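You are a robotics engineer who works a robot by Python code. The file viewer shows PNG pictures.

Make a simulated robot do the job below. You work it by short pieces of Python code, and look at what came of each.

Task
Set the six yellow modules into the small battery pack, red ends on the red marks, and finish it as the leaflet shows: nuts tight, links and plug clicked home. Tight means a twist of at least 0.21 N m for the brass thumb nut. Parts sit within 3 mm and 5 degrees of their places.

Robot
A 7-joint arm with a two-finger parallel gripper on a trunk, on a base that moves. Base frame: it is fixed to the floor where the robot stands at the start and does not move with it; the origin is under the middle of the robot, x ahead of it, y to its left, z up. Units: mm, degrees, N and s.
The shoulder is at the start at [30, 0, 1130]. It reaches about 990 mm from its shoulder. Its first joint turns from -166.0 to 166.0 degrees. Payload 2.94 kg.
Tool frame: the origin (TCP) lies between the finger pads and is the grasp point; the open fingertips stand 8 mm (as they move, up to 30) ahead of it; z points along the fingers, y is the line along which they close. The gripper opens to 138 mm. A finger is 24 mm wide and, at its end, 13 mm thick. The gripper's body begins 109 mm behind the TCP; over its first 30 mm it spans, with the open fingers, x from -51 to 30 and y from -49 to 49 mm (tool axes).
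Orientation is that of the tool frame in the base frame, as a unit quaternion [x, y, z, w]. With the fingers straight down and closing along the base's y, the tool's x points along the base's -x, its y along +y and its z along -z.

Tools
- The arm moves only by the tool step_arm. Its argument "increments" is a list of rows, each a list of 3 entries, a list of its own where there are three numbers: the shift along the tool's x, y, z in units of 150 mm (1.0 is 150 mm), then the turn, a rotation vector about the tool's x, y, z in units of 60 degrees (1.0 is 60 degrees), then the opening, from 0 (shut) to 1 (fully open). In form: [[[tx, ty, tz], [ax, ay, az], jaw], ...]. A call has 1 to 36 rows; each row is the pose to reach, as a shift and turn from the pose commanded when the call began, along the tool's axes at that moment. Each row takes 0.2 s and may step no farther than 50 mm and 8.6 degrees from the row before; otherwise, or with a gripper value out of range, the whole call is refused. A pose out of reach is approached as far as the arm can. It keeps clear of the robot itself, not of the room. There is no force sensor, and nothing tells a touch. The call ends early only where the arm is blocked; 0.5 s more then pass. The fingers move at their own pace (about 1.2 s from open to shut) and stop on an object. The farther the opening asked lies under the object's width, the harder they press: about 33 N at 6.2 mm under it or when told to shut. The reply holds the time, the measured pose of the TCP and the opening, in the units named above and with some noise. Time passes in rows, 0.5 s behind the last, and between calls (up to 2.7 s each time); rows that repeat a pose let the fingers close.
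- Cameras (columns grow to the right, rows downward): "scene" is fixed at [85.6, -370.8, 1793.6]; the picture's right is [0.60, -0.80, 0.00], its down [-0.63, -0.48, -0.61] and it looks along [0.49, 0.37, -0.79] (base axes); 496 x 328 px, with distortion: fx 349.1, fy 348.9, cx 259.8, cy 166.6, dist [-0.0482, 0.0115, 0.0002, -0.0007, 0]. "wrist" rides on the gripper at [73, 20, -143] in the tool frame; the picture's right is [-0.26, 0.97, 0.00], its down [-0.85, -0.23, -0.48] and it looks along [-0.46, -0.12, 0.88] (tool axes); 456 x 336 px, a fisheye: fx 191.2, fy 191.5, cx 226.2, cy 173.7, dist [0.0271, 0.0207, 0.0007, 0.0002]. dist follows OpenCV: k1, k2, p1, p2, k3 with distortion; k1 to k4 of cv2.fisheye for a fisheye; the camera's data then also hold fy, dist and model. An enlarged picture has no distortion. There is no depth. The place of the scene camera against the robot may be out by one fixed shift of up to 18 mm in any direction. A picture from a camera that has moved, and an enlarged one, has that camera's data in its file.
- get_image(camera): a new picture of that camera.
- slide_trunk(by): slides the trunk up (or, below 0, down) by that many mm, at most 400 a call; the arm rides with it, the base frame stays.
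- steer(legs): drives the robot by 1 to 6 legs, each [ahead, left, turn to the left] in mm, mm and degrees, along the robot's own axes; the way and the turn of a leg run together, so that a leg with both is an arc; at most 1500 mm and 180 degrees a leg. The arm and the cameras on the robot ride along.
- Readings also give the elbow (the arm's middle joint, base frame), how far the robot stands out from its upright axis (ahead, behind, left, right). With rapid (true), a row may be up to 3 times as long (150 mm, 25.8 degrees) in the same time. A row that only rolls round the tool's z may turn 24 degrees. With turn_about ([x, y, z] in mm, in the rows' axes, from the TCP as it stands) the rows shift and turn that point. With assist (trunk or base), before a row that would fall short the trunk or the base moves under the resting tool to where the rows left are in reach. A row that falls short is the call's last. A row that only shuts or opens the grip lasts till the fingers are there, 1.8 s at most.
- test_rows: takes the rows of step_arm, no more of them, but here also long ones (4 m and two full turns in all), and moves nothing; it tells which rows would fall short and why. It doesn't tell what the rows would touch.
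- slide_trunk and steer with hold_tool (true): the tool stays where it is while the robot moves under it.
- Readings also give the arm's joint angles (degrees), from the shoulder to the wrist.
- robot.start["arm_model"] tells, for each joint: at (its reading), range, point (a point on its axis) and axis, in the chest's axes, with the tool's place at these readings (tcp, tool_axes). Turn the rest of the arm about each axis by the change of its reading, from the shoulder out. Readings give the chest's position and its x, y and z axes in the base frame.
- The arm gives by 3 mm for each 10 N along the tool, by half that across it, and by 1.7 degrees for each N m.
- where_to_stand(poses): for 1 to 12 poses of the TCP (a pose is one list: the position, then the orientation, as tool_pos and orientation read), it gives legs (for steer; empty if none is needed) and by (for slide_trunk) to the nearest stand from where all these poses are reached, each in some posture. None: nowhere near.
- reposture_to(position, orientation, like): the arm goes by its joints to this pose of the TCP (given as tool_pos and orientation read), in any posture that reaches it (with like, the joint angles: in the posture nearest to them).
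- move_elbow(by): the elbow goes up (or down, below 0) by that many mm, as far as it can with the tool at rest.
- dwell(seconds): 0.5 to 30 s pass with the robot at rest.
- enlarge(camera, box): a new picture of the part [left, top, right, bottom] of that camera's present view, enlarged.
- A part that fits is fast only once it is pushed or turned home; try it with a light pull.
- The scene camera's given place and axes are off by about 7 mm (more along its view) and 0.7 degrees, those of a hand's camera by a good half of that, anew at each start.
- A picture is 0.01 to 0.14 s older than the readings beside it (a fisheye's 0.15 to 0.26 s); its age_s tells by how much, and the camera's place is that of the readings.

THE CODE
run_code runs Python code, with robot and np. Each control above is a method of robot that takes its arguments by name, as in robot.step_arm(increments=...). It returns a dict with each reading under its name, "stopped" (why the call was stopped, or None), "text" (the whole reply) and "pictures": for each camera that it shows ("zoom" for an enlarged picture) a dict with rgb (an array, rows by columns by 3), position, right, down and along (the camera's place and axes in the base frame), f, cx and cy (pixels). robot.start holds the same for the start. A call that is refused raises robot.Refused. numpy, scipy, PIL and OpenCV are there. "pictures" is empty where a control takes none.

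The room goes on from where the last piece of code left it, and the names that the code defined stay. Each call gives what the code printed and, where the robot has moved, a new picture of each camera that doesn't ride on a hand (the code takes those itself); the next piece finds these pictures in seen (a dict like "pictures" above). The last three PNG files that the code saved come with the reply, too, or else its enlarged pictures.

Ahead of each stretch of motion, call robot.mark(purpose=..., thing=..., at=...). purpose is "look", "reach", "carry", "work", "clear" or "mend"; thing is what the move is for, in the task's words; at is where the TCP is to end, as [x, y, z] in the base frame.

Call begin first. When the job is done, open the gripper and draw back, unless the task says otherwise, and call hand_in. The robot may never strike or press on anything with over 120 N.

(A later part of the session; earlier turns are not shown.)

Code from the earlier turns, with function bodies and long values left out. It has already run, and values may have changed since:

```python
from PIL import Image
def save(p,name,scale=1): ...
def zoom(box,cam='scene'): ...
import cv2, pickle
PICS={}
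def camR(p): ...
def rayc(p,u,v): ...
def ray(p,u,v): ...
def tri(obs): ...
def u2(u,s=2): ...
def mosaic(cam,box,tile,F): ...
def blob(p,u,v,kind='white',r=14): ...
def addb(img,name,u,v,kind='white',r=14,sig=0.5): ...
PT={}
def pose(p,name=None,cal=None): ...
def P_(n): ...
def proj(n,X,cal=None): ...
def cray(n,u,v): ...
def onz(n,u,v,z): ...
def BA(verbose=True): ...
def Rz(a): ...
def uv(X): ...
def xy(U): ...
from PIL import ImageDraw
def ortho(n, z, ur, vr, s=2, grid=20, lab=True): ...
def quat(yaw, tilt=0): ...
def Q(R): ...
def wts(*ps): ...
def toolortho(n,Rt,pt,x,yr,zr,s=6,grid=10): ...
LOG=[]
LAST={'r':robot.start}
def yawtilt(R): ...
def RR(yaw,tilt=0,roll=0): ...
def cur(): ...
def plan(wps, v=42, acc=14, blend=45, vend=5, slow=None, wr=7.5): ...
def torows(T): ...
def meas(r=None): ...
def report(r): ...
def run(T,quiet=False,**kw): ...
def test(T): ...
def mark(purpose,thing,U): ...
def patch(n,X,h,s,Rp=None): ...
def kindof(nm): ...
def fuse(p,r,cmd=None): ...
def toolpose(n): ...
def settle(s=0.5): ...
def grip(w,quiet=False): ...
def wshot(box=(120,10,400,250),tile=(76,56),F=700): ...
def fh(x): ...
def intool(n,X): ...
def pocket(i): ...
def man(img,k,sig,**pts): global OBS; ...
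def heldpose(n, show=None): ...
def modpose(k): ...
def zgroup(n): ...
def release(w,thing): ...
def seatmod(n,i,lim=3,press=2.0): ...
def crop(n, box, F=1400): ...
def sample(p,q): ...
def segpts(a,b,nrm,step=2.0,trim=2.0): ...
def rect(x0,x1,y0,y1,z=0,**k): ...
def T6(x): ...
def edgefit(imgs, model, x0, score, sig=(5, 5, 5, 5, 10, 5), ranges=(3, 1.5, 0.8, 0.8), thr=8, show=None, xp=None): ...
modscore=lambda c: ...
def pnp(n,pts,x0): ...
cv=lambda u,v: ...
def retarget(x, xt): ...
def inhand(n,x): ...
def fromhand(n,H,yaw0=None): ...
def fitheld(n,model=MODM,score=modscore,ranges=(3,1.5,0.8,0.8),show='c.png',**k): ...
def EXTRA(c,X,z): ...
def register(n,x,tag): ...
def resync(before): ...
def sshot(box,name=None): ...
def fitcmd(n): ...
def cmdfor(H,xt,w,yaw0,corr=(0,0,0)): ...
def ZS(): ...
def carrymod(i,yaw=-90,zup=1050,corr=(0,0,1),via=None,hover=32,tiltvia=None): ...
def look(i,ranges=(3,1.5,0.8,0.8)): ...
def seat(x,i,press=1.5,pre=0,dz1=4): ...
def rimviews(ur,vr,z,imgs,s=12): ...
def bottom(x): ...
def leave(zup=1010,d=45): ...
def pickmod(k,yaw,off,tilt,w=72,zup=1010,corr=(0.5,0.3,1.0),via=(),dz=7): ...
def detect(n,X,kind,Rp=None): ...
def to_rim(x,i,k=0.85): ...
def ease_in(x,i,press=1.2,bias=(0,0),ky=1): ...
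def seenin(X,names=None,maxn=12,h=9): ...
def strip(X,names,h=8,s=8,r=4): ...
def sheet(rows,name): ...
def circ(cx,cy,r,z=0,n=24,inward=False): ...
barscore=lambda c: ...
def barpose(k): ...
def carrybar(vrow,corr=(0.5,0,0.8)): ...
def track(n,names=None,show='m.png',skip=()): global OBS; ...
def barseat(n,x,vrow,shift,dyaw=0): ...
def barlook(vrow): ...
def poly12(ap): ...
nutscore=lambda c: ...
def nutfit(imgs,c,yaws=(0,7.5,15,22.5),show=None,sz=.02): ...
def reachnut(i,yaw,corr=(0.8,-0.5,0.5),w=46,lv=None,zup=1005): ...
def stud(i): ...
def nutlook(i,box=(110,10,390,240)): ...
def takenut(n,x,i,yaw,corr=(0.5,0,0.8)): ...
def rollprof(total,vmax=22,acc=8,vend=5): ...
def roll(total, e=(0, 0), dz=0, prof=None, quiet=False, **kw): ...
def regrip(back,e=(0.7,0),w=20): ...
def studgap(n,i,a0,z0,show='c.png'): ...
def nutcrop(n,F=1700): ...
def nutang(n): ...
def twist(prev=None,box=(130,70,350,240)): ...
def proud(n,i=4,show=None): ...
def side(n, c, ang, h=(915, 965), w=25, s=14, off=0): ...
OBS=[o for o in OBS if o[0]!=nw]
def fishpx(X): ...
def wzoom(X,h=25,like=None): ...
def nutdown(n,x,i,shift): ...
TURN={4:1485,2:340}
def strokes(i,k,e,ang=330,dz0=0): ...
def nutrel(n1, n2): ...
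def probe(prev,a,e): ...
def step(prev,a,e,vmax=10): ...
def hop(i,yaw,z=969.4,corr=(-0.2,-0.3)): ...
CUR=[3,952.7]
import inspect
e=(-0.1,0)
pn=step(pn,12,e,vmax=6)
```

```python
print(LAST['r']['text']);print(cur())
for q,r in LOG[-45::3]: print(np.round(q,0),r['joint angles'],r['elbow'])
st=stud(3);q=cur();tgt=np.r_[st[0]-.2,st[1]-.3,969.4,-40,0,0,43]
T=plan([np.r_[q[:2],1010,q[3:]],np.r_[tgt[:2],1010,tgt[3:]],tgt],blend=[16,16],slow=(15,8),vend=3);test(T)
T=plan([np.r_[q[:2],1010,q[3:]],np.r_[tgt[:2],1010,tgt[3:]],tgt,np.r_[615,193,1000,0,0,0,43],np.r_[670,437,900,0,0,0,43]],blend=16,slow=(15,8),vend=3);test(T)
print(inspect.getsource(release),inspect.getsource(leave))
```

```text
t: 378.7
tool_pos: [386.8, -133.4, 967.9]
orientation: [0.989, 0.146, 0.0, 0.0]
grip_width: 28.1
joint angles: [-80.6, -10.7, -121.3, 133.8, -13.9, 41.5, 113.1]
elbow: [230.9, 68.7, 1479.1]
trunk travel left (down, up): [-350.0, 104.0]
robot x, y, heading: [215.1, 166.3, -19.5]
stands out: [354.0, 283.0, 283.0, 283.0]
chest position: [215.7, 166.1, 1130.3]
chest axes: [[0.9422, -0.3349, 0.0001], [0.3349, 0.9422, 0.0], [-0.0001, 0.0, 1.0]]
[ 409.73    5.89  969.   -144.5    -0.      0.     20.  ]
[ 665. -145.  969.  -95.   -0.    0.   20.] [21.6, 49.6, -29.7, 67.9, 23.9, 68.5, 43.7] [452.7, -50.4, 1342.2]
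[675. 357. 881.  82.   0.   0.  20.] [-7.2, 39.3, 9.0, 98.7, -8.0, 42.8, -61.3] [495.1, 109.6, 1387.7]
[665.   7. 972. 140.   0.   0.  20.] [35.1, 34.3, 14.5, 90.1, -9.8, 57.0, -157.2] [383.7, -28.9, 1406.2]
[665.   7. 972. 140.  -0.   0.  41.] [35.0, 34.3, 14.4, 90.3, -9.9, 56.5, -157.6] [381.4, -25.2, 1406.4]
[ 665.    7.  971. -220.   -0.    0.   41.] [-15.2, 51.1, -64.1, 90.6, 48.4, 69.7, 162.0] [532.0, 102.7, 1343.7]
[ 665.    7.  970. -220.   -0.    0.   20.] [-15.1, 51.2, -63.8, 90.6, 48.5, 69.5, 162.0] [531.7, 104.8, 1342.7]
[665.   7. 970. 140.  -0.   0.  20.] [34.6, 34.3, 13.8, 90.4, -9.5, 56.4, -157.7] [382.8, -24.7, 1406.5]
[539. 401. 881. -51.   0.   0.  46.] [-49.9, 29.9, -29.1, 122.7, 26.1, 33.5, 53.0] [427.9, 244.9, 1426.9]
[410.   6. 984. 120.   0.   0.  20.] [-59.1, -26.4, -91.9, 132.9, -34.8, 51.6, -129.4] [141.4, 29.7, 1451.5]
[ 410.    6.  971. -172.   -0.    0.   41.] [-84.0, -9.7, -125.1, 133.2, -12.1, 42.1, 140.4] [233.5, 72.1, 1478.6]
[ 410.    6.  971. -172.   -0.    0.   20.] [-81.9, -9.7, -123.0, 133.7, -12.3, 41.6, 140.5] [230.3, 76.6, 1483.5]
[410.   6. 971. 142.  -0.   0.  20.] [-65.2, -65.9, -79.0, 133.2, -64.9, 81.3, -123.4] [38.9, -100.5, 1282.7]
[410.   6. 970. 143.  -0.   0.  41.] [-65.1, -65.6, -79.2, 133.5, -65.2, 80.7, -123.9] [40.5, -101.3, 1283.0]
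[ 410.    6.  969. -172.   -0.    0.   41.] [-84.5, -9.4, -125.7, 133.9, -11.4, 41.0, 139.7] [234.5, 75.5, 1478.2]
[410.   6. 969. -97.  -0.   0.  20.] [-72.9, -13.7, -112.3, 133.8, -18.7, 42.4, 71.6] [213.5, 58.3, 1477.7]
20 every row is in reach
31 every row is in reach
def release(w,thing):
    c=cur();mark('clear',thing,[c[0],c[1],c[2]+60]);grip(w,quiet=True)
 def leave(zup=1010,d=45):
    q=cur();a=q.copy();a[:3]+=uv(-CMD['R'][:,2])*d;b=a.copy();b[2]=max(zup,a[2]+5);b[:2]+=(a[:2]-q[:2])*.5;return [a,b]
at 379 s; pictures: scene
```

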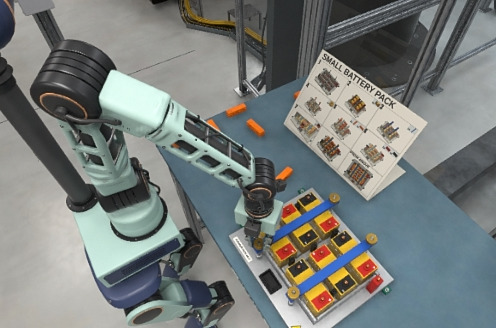

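```python
pn=hop(3,-40)
pn=step(pn,14,(0,0),vmax=6)
```

```text
20 every row is in reach
t 384.3 meas [664.46   7.28 968.4  -39.44  -0.1   -0.06  42.7 ] meas-cmd [ 0.26  0.25 -1.    0.56 -0.1  -0.06] J [-115.6, -50.9, -117.1, 90.5, -47.8, 69.1, 48.1] 
t 385.5 meas [664.61   7.45 968.4  -39.44  -0.1   -0.06  27.8 ] meas-cmd [ 0.42  0.41 -1.    0.56 -0.1  -0.06] J [-115.7, -50.9, -117.1, 90.5, -47.8, 69.1, 48.2] 
t 386.0 meas [664.61   7.45 968.4  -39.44  -0.1   -0.06  27.8 ] meas-cmd [ 0.42  0.41 -1.    0.56 -0.1  -0.06] J [-115.7, -50.9, -117.1, 90.5, -47.8, 69.1, 48.2] 
W105 fit-cmd [-0.06  0.51 -0.77  0.27 -0.06 -0.16] 3 marks nut angle in hand [ 0.75  8.5  14.3  -0.2   0.  ]
W106 total 1454 lag read 0.97 0.72 fit [-0.15  0.7  -0.96  0.8   0.05 -0.04] 2 width 27.9 angle 6.0 j7 60.5 (array([   2.02, -101.33]), [6])
at 387 s; pictures: scene, c.png
```

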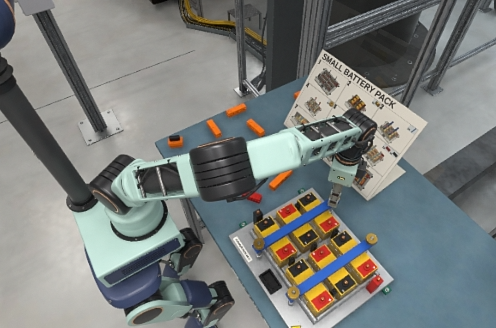

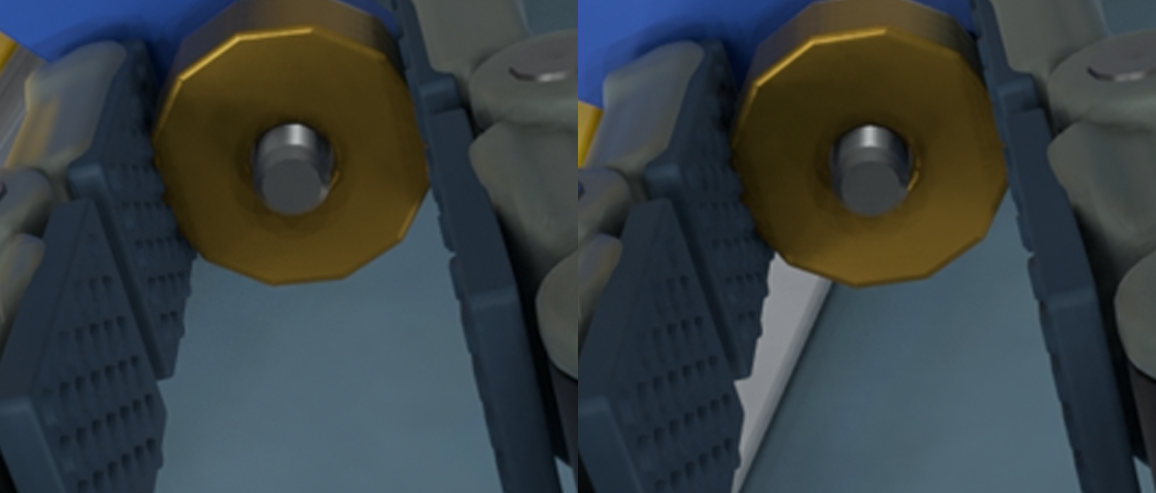

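```python
pn=step(pn,12,(0,0),vmax=6)
```

```text
W107 total 1466 lag read 1.32 1.0 fit [-0.22  1.1  -0.6   1.08 -0.02  0.21] 1 width 27.9 angle 4.0 j7 71.0 (array([  4.27, -99.03]), [20])
at 389 s; pictures: scene, c.png
```

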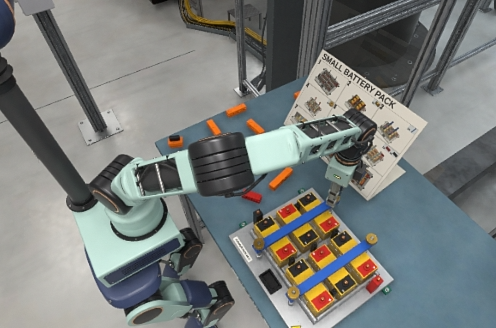

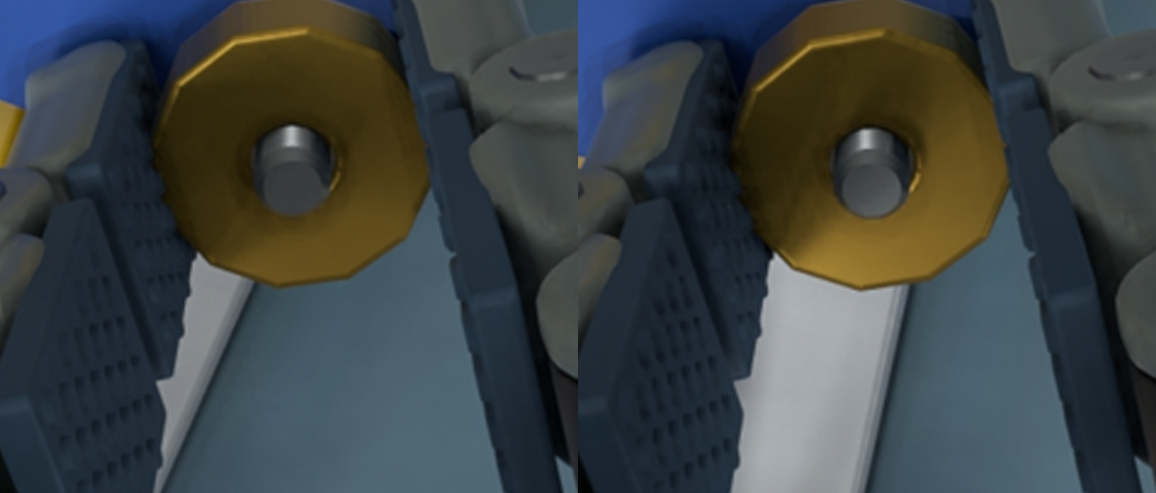

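```python
print(list(PICS.keys()));print({k:np.round(uv(v),1) for k,v in PT.items()})
```

```text
['s1', 's2', 's3', 's4', 's5', 's6', 's7', 's8', 'w1', 'w2', 'w3', 'S0', 'W0', 'wl', 'wr', 'sr', 'wf', 'W1', 'W1b', 'W2', 'S1', 'W3', 'W4', 'W5', 'S2', 'W6', 'S3', 'W7', 'W8', 'S109', 'W10', 'W11', 'W12', 'W13', 'W14', 'W15', 'S116', 'W17', 'W18', 'S119', 'W20', 'W21', 'W22', 'S123', 'W24', 'S125', 'W26', 'W27', 'W28', 'S129', 'W30', 'S131', 'W32', 'S133', 'W34', 'W35', 'W36', 'S137', 'W38', 'S139', 'W40', 'S141', 'W42', 'S143', 'W44', 'S145', 'W46', 'W47', 'W48', 'W49', 'W50', 'W51', 'W52', 'W53', 'W54', 'W55', 'S156', 'W57', 'W58', 'W59', 'W60', 'S161', 'W62', 'W63', 'W64', 'W65', 'W66', 'W67', 'W68', 'S169', 'W70', 'W71', 'W72', 'S173', 'z74', 'W75', 'W76', 'W77', 'W78', 'W79', 'W80', 'W81', 'W82', 'W83', 'W84', 'W85', 'W86', 'W87', 'W88', 'W89', 'W90', 'W91', 'W92', 'W93', 'W94', 'W95', 'z96', 'W97', 'S198', 'W99', 'W100', 'W101', 'W102', 'W103', 'W104', 'W105', 'W106', 'W107']
{'A+': array([406.7, 340.9, 913.7]), 'A-': array([406.2, 458. , 913.8]), 'Ablk': array([390.1, 447. , 925.5]), 'Ared': array([390.5, 352.6, 925.5]), 'B+': array([487.9, 414.8, 913.8]), 'B-': array([485.8, 531.8, 913.7]), 'Bblk': array([469.6, 520.5, 925.5]), 'Bred': array([471.5, 425. , 925.5]), 'C+': array([614. , 396. , 913.7]), 'C-': array([613.1, 512.9, 913.8]), 'Cblk': array([596.9, 502.3, 925.5]), 'Cred': array([597.5, 406. , 925.5]), 'D+': array([517.6, 281.5, 913.8]), 'D-': array([634.5, 284.6, 913.7]), 'Dblk': array([624.6, 300.9, 925.5]), 'Dred': array([528.3, 298.6, 925.5]), 'E+': array([397.2, 281.3, 913.8]), 'E-': array([398.2, 164.3, 913.7]), 'Ered': array([413.4, 271. , 925.5]), 'F+': array([830.7, 542.5, 913.8]), 'F-': array([722.3, 498.6, 913.7]), 'bolt1': array([425.5, 119.7, 858.3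]), 'bolt2': array([645.6, 121.5, 858.3]), 'h1a': array([721.2, 416.3, 860.8]), 'h1b': array([723. , 160.4, 860.7]), 'h2a': array([715.3,  86.1, 860.7]), 'h2b': array([ 717.3, -169.9,  860.7]), 'nut1': array([537.7, 401.1, 865.3]), 'nut2': array([673.8, 357.4, 865.3]), 'redpost': array([ 612.1, -232.9,  937.1]), 'stud1': array([408.4,   5.9, 958. ]), 'stud2': array([ 409.4, -146.3,  958. ]), 'stud4': array([ 665.4, -144.3,  958. ]), 'tabcorner': array([328.9, 577.9, 848. ]), 'x1': array([462.7, -34.1, 861.1]), 'x2': array([536.1,  46.4, 861.1]), 'x3': array([610.7, -33. , 861.1]), 'x4': array([ 463.9, -186. ,  861.1]), 'x5': array([ 537.1, -105.6,  861.1]), 'x6': array([ 611.8, -185.1,  861.1]), 'e+': array([397.6, 281.4, 913.7]), 'e-': array([398.3, 164.4, 913.8]), 'bolt4': array([ 648.4, -258.5,  858.3]), 'nut4': array([780.9, -68.8, 865.3]), 'pA': array([463.6, -69. , 934.4]), 'pB': array([537.7, -68.9, 934.4]), 'pC': array([610.6, -68.6, 934.4]), 'pD': array([574.1,  56.6, 934.4]), 'pE': array([ 501.5, -193.3,  934.4]), 'stud3': array([664.9,   8.1, 958. ]), '5+': array([520.6, -87.7, 925.8]), '5-': array([ 521.4, -204.7,  925.8]), '4+': array([ 479.7, -204.1,  925.8]), '4-': array([478.5, -87.1, 925.7]), '6+': array([ 628.6, -202.8,  925.8]), '6-': array([627.7, -85.8, 925.7]), '2+': array([520.6,  65.3, 925.8]), '2-': array([521.5, -51.7, 925.8]), '1+': array([478.3, -51.9, 925.8]), '1-': array([477.5,  65.2, 925.7]), '3+': array([626.3, -51.8, 925.7]), '3-': array([625.6,  65.2, 925.7])}
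at 389 s; pictures: none, as the robot has not moved
```

```python
LK={'L1':(540,520,90),'L2':(670,437,90),'L3':(656,551,0),'L4':(615,193,14),'L5':(940,487,0),'red':(495,190,45),'blk':(475,353,90),'plug':(390,525,30)}
def views(X,maxd=1e9):
    out=[]
    for k in seenin(X):
        p=PICS[k];R,t=pose(p,k);d=np.linalg.norm(X-t);el=np.degrees(np.arcsin((t[2]-X[2])/d));a=uv(t)-uv(X)
        out.append((k,round(d),round(el),round(np.degrees(np.arctan2(a[1],a[0])))))
    return out
for k,(u,v,a) in LK.items(): print(k,views(xy(np.array([u,v,865.]))))
def look(n,X,h=60,S=400):
    # view of the picture turned towards X, upright
    p,_=P_(n);R,t=pose(p,n);d=X-t;L=np.linalg.norm(d);z=d/L;x=np.cross(z,[0,0,1.]);x/=np.linalg.norm(x);y=np.cross(z,x)
    g=(np.arange(S)-S/2+.5)/S*2*h;A,B=np.meshgrid(g,g);q=proj(n,X+A[...,None]*x+B[...,None]*y).astype(np.float32)
    im=Image.fromarray(cv2.remap(p['rgb'],q[...,0],q[...,1],cv2.INTER_CUBIC));ImageDraw.Draw(im).text((2,2),n,fill=(0,255,0));return np.array(im)
```

```text
L1 [('S0', 1299, 46, -112), ('W0', 645, 49, -158), ('W5', 242, 56, -169), ('W11', 188, 54, 120), ('W18', 289, 44, -100), ('W22', 246, 62, -49), ('W90', 299, 33, -65), ('W97', 173, 69, -121)]
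L2 [('S0', 1288, 46, -122), ('W0', 718, 43, -172), ('W1b', 425, 49, -149), ('W11', 299, 31, 136), ('W18', 287, 44, -144), ('W22', 223, 76, -175), ('W28', 159, 74, 135), ('W40', 199, 54, -53), ('W75', 251, 40, -101), ('W90', 219, 48, -100), ('W91', 219, 47, -100), ('W97', 231, 44, 170)]
L3 [('S0', 1354, 43, -118), ('W0', 728, 42, -160), ('W11', 237, 40, 159), ('W22', 250, 60, -109), ('W28', 175, 61, -101), ('W75', 344, 28, -94), ('W97', 235, 43, -150)]
L4 [('S0', 1141, 55, -129), ('W0', 697, 45, 160), ('W1b', 382, 57, 152), ('W2', 287, 44, 152), ('W5', 417, 29, 125), ('W11', 468, 19, 107), ('W18', 260, 51, 132), ('W24', 359, 46, -122), ('W26', 354, 46, -123), ('W27', 337, 43, -123), ('W40', 254, 39, 50), ('W42', 350, 52, -128), ('W44', 321, 48, -129), ('W75', 171, 70, 72), ('W77', 530, 31, -115), ('W92', 378, 47, -70), ('W93', 364, 44, -70), ('W94', 364, 44, -70), ('W95', 361, 44, -70)]
L5 [('S0', 1437, 40, -133), ('W22', 393, 33, -170), ('W28', 338, 27, -176)]
red [('S0', 1102, 58, -120), ('W0', 624, 52, 153), ('W1b', 343, 70, 122), ('W2', 232, 59, 121), ('S1', 1102, 58, -120), ('W5', 375, 32, 106), ('W10', 361, 60, -60), ('W11', 452, 20, 91), ('W18', 237, 58, 86), ('W20', 274, 62, -62), ('W24', 332, 51, -93), ('W26', 326, 51, -94), ('W27', 308, 48, -94), ('W36', 422, 41, -95), ('W38', 398, 37, -95), ('W42', 323, 59, -94), ('S143', 1102, 58, -120), ('W44', 290, 55, -95), ('S145', 1102, 58, -120), ('W92', 421, 41, -49), ('W93', 409, 38, -49), ('W94', 408, 38, -49), ('S198', 1102, 58, -120), ('W100', 380, 46, -105), ('W101', 365, 44, -105)]
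blk [('S0', 1181, 52, -112), ('W0', 588, 56, 178), ('W1b', 330, 77, -125), ('W2', 212, 70, -124), ('S1', 1181, 52, -112), ('W5', 255, 52, 115), ('W11', 304, 30, 88), ('W18', 206, 77, -52), ('W22', 271, 53, 29), ('W42', 430, 40, -89), ('W44', 406, 36, -89), ('W75', 249, 40, -34), ('W90', 242, 42, -20), ('W97', 200, 54, 74)]
plug [('S0', 1271, 47, -103), ('W0', 568, 60, -146), ('W5', 204, 80, -60), ('W11', 201, 49, 44)]
at 389 s; pictures: none, as the robot has not moved
```

```python
def XL(k,z=862.): return xy(np.array([*LK[k][:2],z]))
sheet([[look(n,XL('L4')) for n in ['W75','W18','W40','W2']],[look(n,XL('L2')) for n in ['W28','W22','W40','W97']],[look(n,XL('L1')) for n in ['W97','W11','W5','W90']]],'a.png')
sheet([[look(n,XL('red')) for n in ['W2','W18','W20','W44']],[look(n,XL('blk')) for n in ['W18','W2','W97','W90']],[look(n,XL('plug')) for n in ['W5','W11','S0','W0']]],'b.png')
sheet([[look(n,XL('L3')) for n in ['W28','W97','W11','W22']],[look(n,XL('L5')) for n in ['W28','W22','S0']]],'c.png')
```

```text
at 389 s; pictures: a.png, b.png, c.png
```

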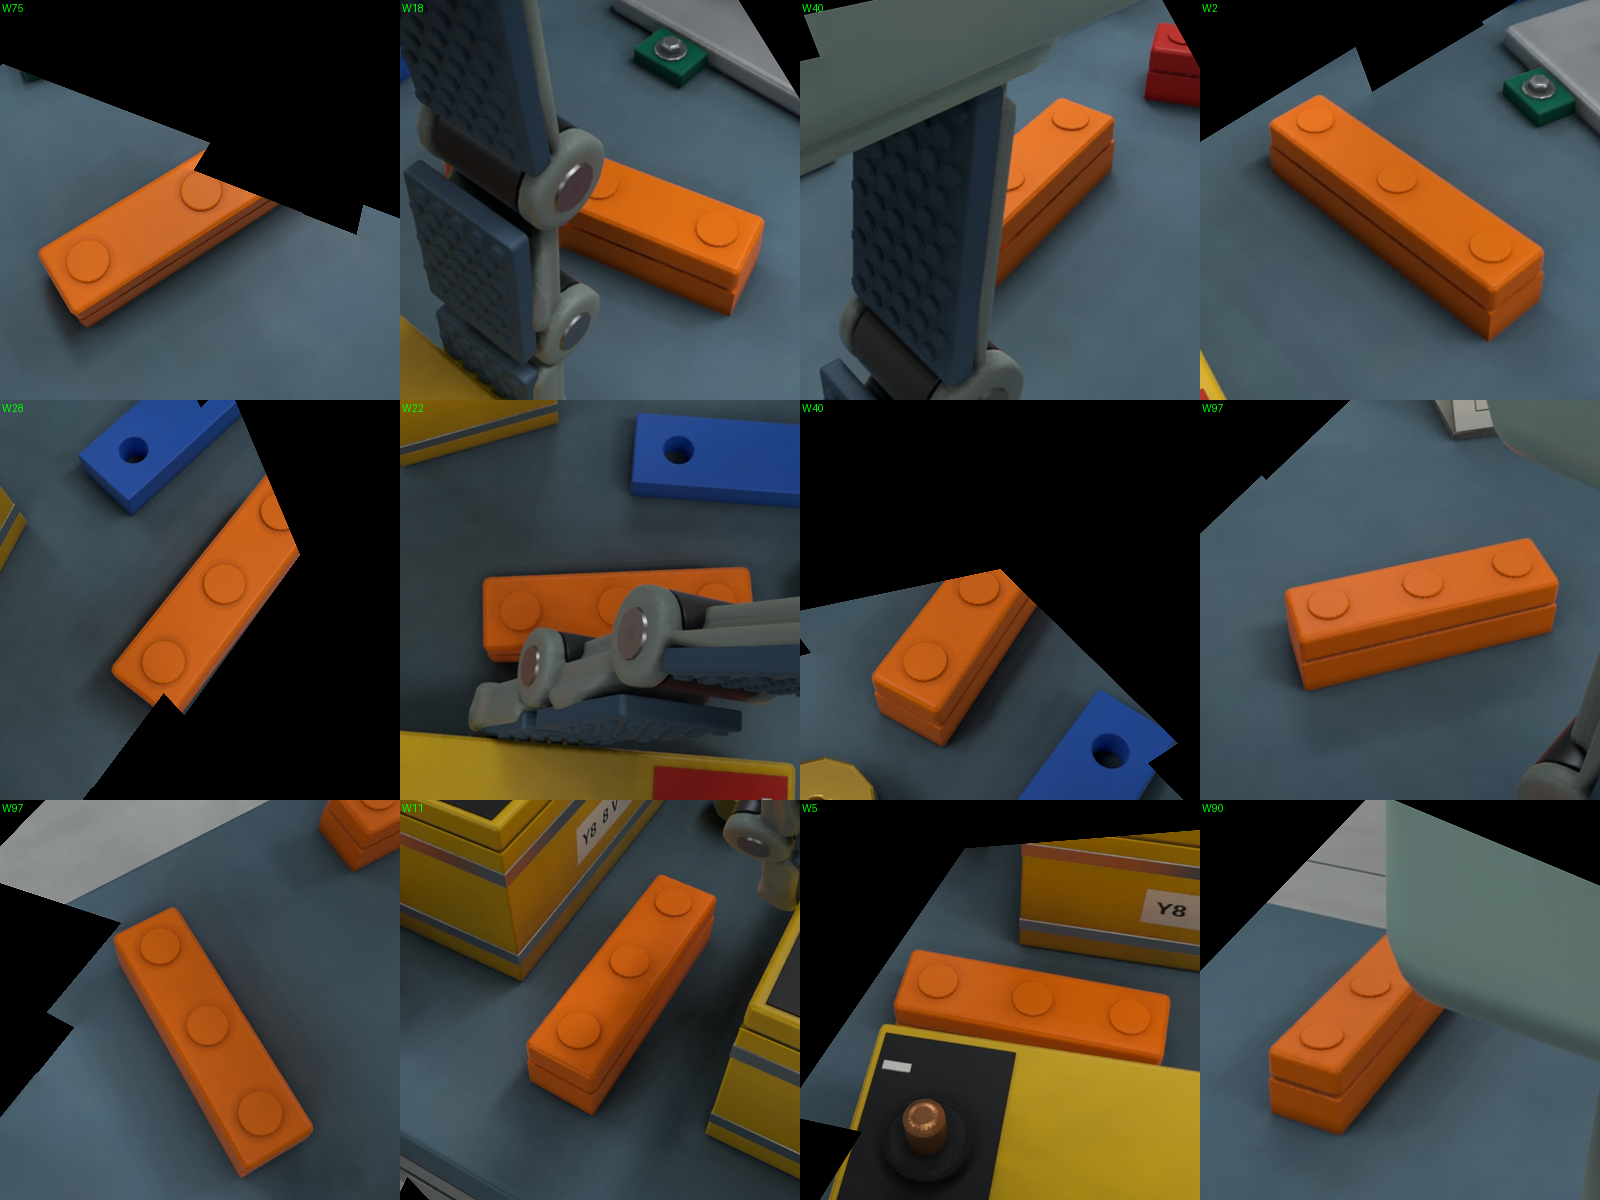

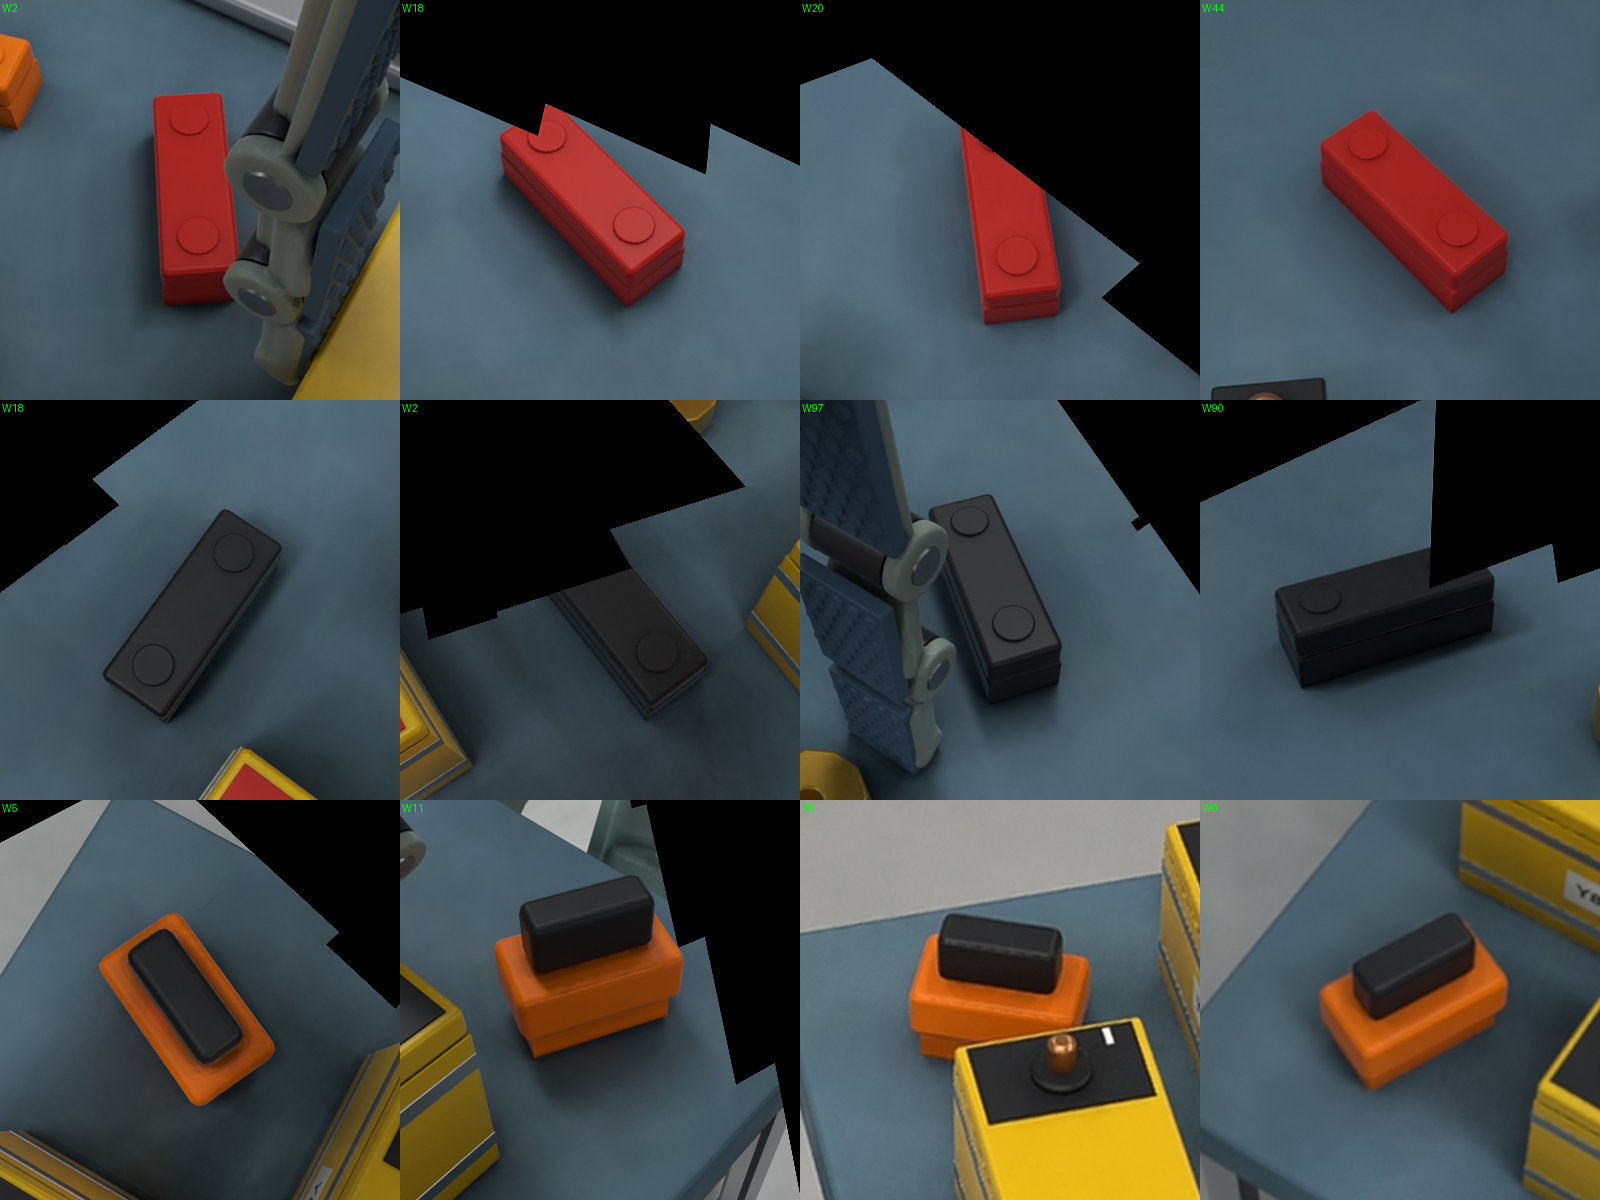

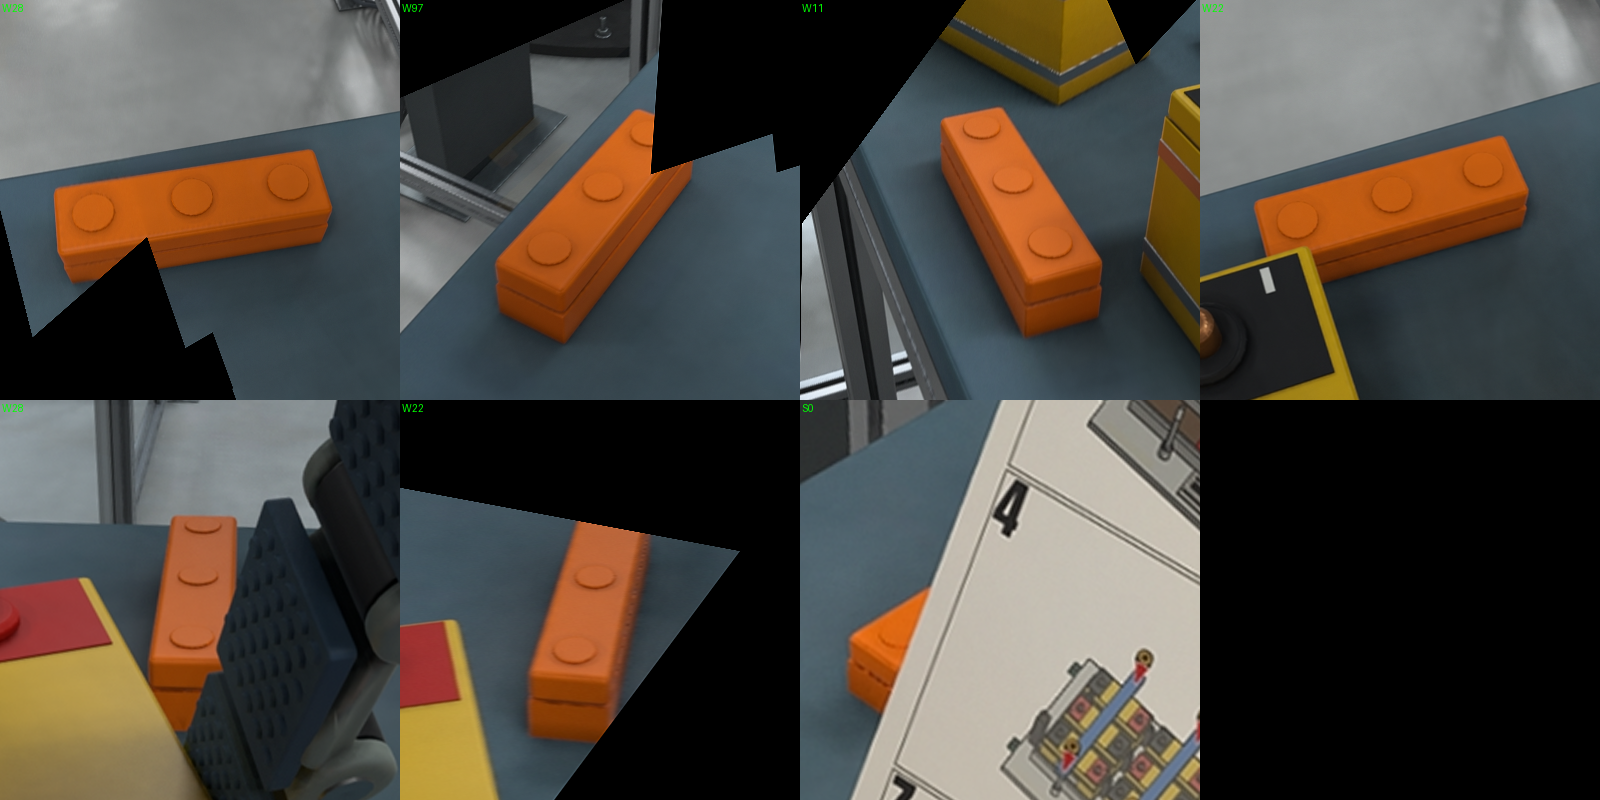

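```python
TG={'pA':uv(PT['pA']),'pB':uv(PT['pB']),'pC':uv(PT['pC']),'pD':uv(PT['pD']),'pE':uv(PT['pE']),'redpost':uv(PT['redpost']),'blkpost':np.array([461,94,937.]),'socket':np.array([391,-71,875.])}
late=[k for k in PICS if k[0]=='W' and k[1:].isdigit() and int(k[1:])>=42]
for k,X in TG.items(): print(k,[v for v in views(xy(X)) if v[0] in late and v[1]<260])
```

```text
pA [('W42', 228, 65, 79), ('W44', 192, 61, 80), ('W77', 257, 53, -105), ('W78', 241, 50, -105), ('W79', 232, 52, -97), ('W80', 229, 52, -97), ('W81', 247, 47, -123), ('W82', 224, 54, -156), ('W83', 224, 54, -157), ('W84', 223, 54, -157), ('W85', 202, 64, -171), ('W86', 185, 77, -170), ('W100', 209, 79, 171), ('W101', 189, 79, 171), ('W102', 193, 70, 76), ('W103', 213, 58, 87), ('W104', 207, 60, 83)]
pB [('W42', 233, 62, 121), ('W44', 200, 57, 122), ('W93', 251, 48, 6), ('W94', 249, 47, 6), ('W95', 247, 47, 6), ('W100', 234, 61, 177), ('W104', 215, 57, 121)]
pC [('W44', 232, 46, 145), ('W46', 153, 37, -21), ('W49', 254, 50, -63), ('W50', 249, 50, -63), ('W51', 246, 49, -63), ('W52', 241, 50, -38), ('W53', 243, 48, -46), ('W54', 242, 48, -46), ('W55', 243, 47, -52), ('W57', 189, 74, -103), ('W58', 182, 82, -23), ('W59', 197, 66, -6), ('W60', 222, 55, -21), ('W62', 240, 49, -40), ('W63', 244, 47, -53), ('W64', 202, 63, -100), ('W66', 197, 66, -6), ('W67', 233, 51, -31), ('W68', 244, 47, -52), ('W70', 244, 47, -52), ('W72', 188, 73, -4), ('W88', 189, 73, -4), ('W89', 197, 66, -6), ('W92', 227, 65, 11), ('W93', 209, 62, 10), ('W94', 207, 62, 10), ('W95', 205, 62, 10), ('W105', 226, 53, 85), ('W106', 232, 51, 79), ('W107', 237, 50, 75)]
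pD [('W42', 229, 65, -160), ('W44', 195, 59, -161), ('W93', 252, 47, -39), ('W94', 250, 47, -40), ('W95', 248, 47, -39), ('W105', 187, 74, 11), ('W106', 192, 70, 16), ('W107', 198, 66, 16)]
pE [('W77', 221, 68, -163), ('W78', 203, 66, -163), ('W79', 193, 72, -164), ('W80', 190, 72, -164), ('W81', 223, 54, -173), ('W82', 251, 46, 156), ('W83', 251, 46, 156), ('W84', 251, 46, 155), ('W85', 246, 47, 139), ('W86', 229, 52, 124), ('W87', 221, 55, 119)]
redpost [('W48', 217, 70, 14), ('W52', 229, 52, 30), ('W53', 215, 56, 23), ('W54', 214, 56, 23), ('W55', 205, 59, 19), ('W57', 212, 57, 97), ('W58', 236, 49, 81), ('W59', 249, 46, 63), ('W60', 244, 47, 45), ('W62', 224, 53, 28), ('W63', 206, 60, 19), ('W64', 194, 66, 103), ('W65', 223, 53, 91), ('W66', 249, 45, 64), ('W67', 234, 49, 35), ('W68', 206, 59, 19), ('W71', 228, 51, 87), ('W72', 245, 46, 71), ('W88', 246, 46, 71), ('W89', 249, 46, 63)]
blkpost [('W42', 217, 70, -73), ('W44', 180, 66, -75), ('W100', 259, 51, -103), ('W101', 243, 49, -102), ('W102', 205, 61, -79), ('W103', 184, 74, -81), ('W104', 188, 70, -76)]
socket [('W82', 250, 74, -134), ('W83', 250, 74, -134), ('W84', 250, 74, -134), ('W85', 241, 85, -142), ('W86', 242, 82, -9), ('W87', 246, 78, -13), ('W101', 247, 81, 12)]
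at 389 s; pictures: none, as the robot has not moved
```

```python
sheet([[look(n,xy(TG['pA']),45) for n in ['W103','W84','W86','W79']],[look(n,xy(TG['pD']),50) for n in ['W105','W44']]+[look(n,xy(TG['pE']),50) for n in ['W80','W86']],[look(n,xy(TG['blkpost']),45) for n in ['W103','W101']]+[look(n,xy(TG['redpost']),45) for n in ['W64','W63']]],'a.png')
sheet([[look(n,xy(TG['socket']),55,500) for n in ['W101','W86','W84']],[look(n,xy(TG['socket']),55,500) for n in ['W36','W38','S198']]],'b.png')
```

```text
at 389 s; pictures: a.png, b.png
```

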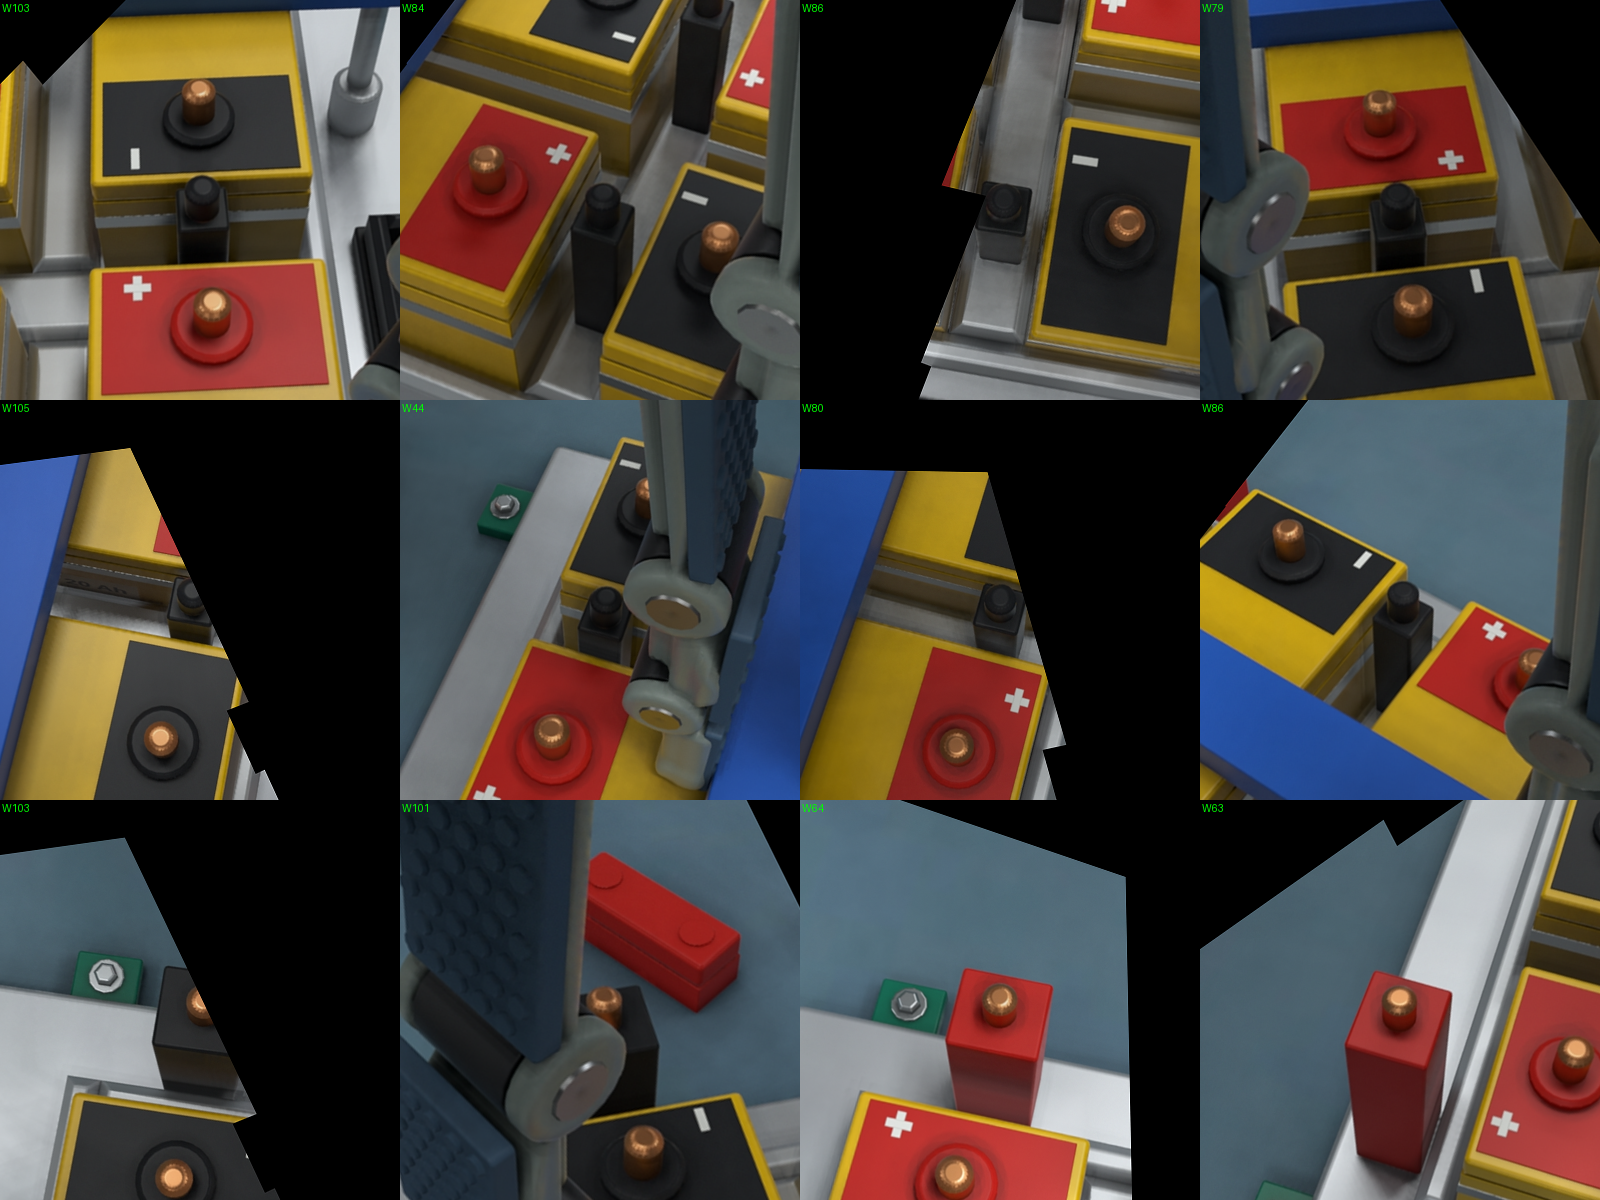

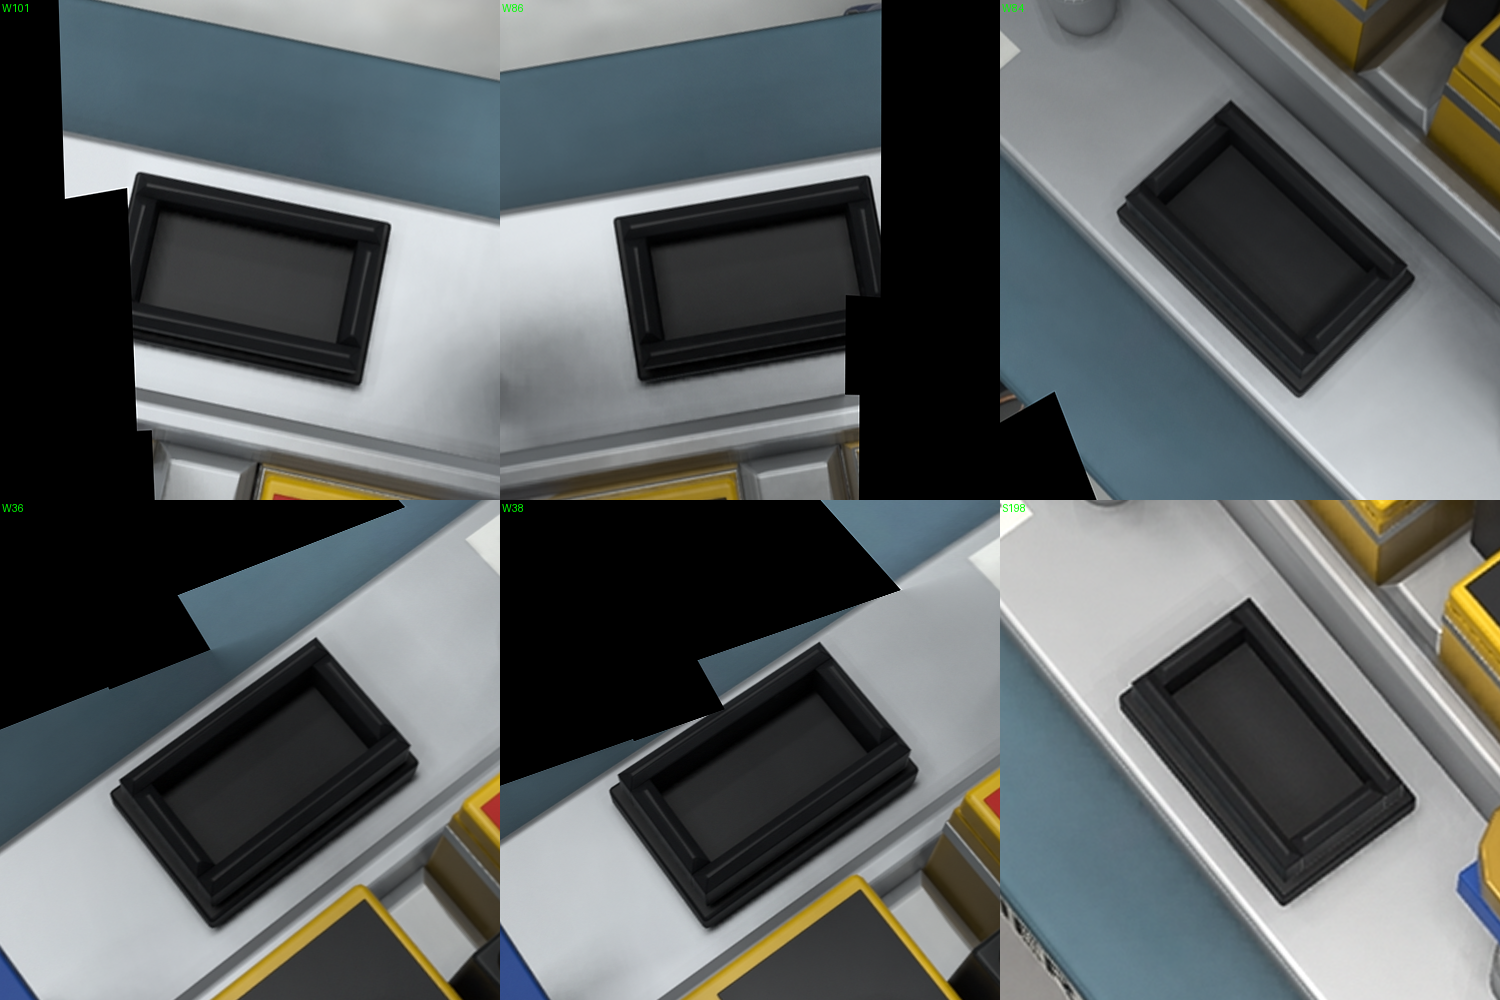

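```python
def term(k,sg,z=937.):
    c,a=modpose(k);d=np.array([np.cos(np.radians(a)),np.sin(np.radians(a))]);return np.r_[c[:2]+48*d*(1 if sg=='+' else -1),z]
for k in '123456': print(k,term(k,'+'),term(k,'-'),modpose(k))
for nm in ['pA','pB','pC','pD','pE']: print(nm,uv(PT[nm]),sum(o[1]==nm for o in OBS))
for loc in [(-74,0),(0,0),(74,0),(37,124),(-37,-124),(-74,164),(74,-164)]: print(loc,pocket(loc))
def best(X,m=9,dmax=270):
    v=[a for a in views(xy(X)) if a[0] in late and a[1]<dmax and sum(o[0]==a[0] for o in OBS)>=2];v.sort(key=lambda a:a[3])
    return [v[i][0] for i in np.unique(np.round(np.linspace(0,len(v)-1,m)).astype(int))] if v else []
rows=[]
for k,s in [('1','+'),('4','-'),('2','+'),('3','-'),('3','+'),('6','+'),('1','-')]:
    X=term(k,s);rows.append(strip(xy(X),best(X),h=7,s=12,r=2.1))
sheet(rows,'a.png')
```

```text
1 [462.22 -41.49 937.  ] [461.56  54.51 937.  ] (array([461.89,   6.51, 925.75]), np.float64(-89.60851208546931))
2 [536.71  54.95 937.  ] [537.38 -41.05 937.  ] (array([537.05,   6.95, 925.8 ]), np.float64(90.40024056682472))
3 [610.26 -41.42 937.  ] [609.71  54.58 937.  ] (array([609.99,   6.58, 925.73]), np.float64(-89.67000489810748))
4 [ 463.63 -193.72  937.  ] [462.65 -97.72 937.  ] (array([ 463.14, -145.72,  925.78]), np.float64(-89.42013851856443))
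5 [536.64 -98.12 937.  ] [ 537.31 -194.12  937.  ] (array([ 536.98, -146.12,  925.78]), np.float64(90.40225613200263))
6 [ 612.49 -192.45  937.  ] [611.81 -96.45 937.  ] (array([ 612.15, -144.45,  925.77]), np.float64(-89.59637488808055))
pA [463.61 -69.04 934.4 ] 3
pB [537.67 -68.93 934.39] 3
pC [610.64 -68.57 934.41] 2
pD [574.1   56.63 934.41] 2
pE [ 501.53 -193.32  934.4 ] 1
(-74, 0) [462.99 -70.09   0.41   1.  ]
(0, 0) [536.97 -69.56   0.41   1.  ]
(74, 0) [610.95 -69.04   0.41   1.  ]
(37, 124) [573.09  54.66   0.41   1.  ]
(-37, -124) [ 500.86 -193.79    0.41    1.  ]
(-74, 164) [461.83  93.87   0.41   1.  ]
(74, -164) [ 612.11 -233.      0.41    1.  ]
at 389 s; pictures: a.png
```

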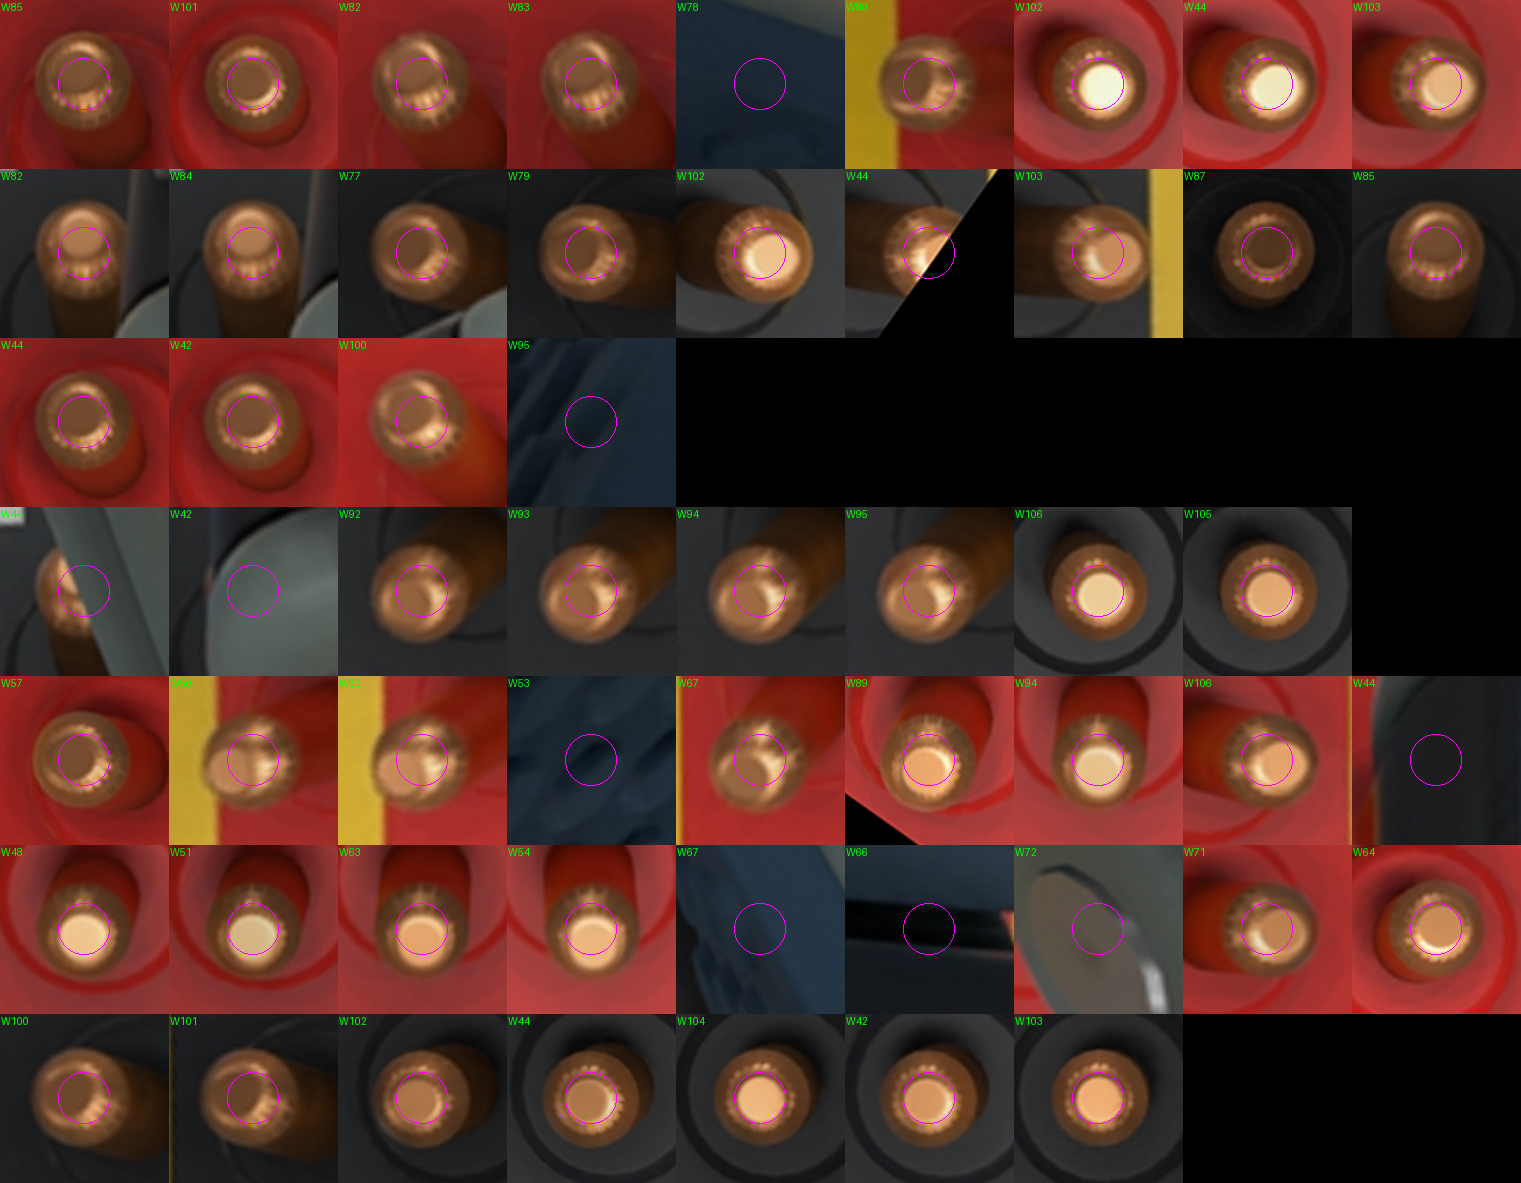

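```python
rows=[]
for loc,z in [((-74,0),935.5),((0,0),935.5),((74,0),935.5),((37,124),935.5),((-37,-124),935.5),((-74,164),938.2),((74,-164),938.2)]:
    X=np.r_[pocket(loc)[:2],z];r=strip(xy(X),best(X),h=7,s=12,r=2.1)
    if z<938: r=[np.where((a[...,0]>250)[...,None]&(a[...,1]<5)[...,None],a,np.clip(a*2.8,0,255)).astype(np.uint8) for a in r]
    rows.append(r)
sheet(rows,'a.png')
```

```text
at 389 s; pictures: a.png
```

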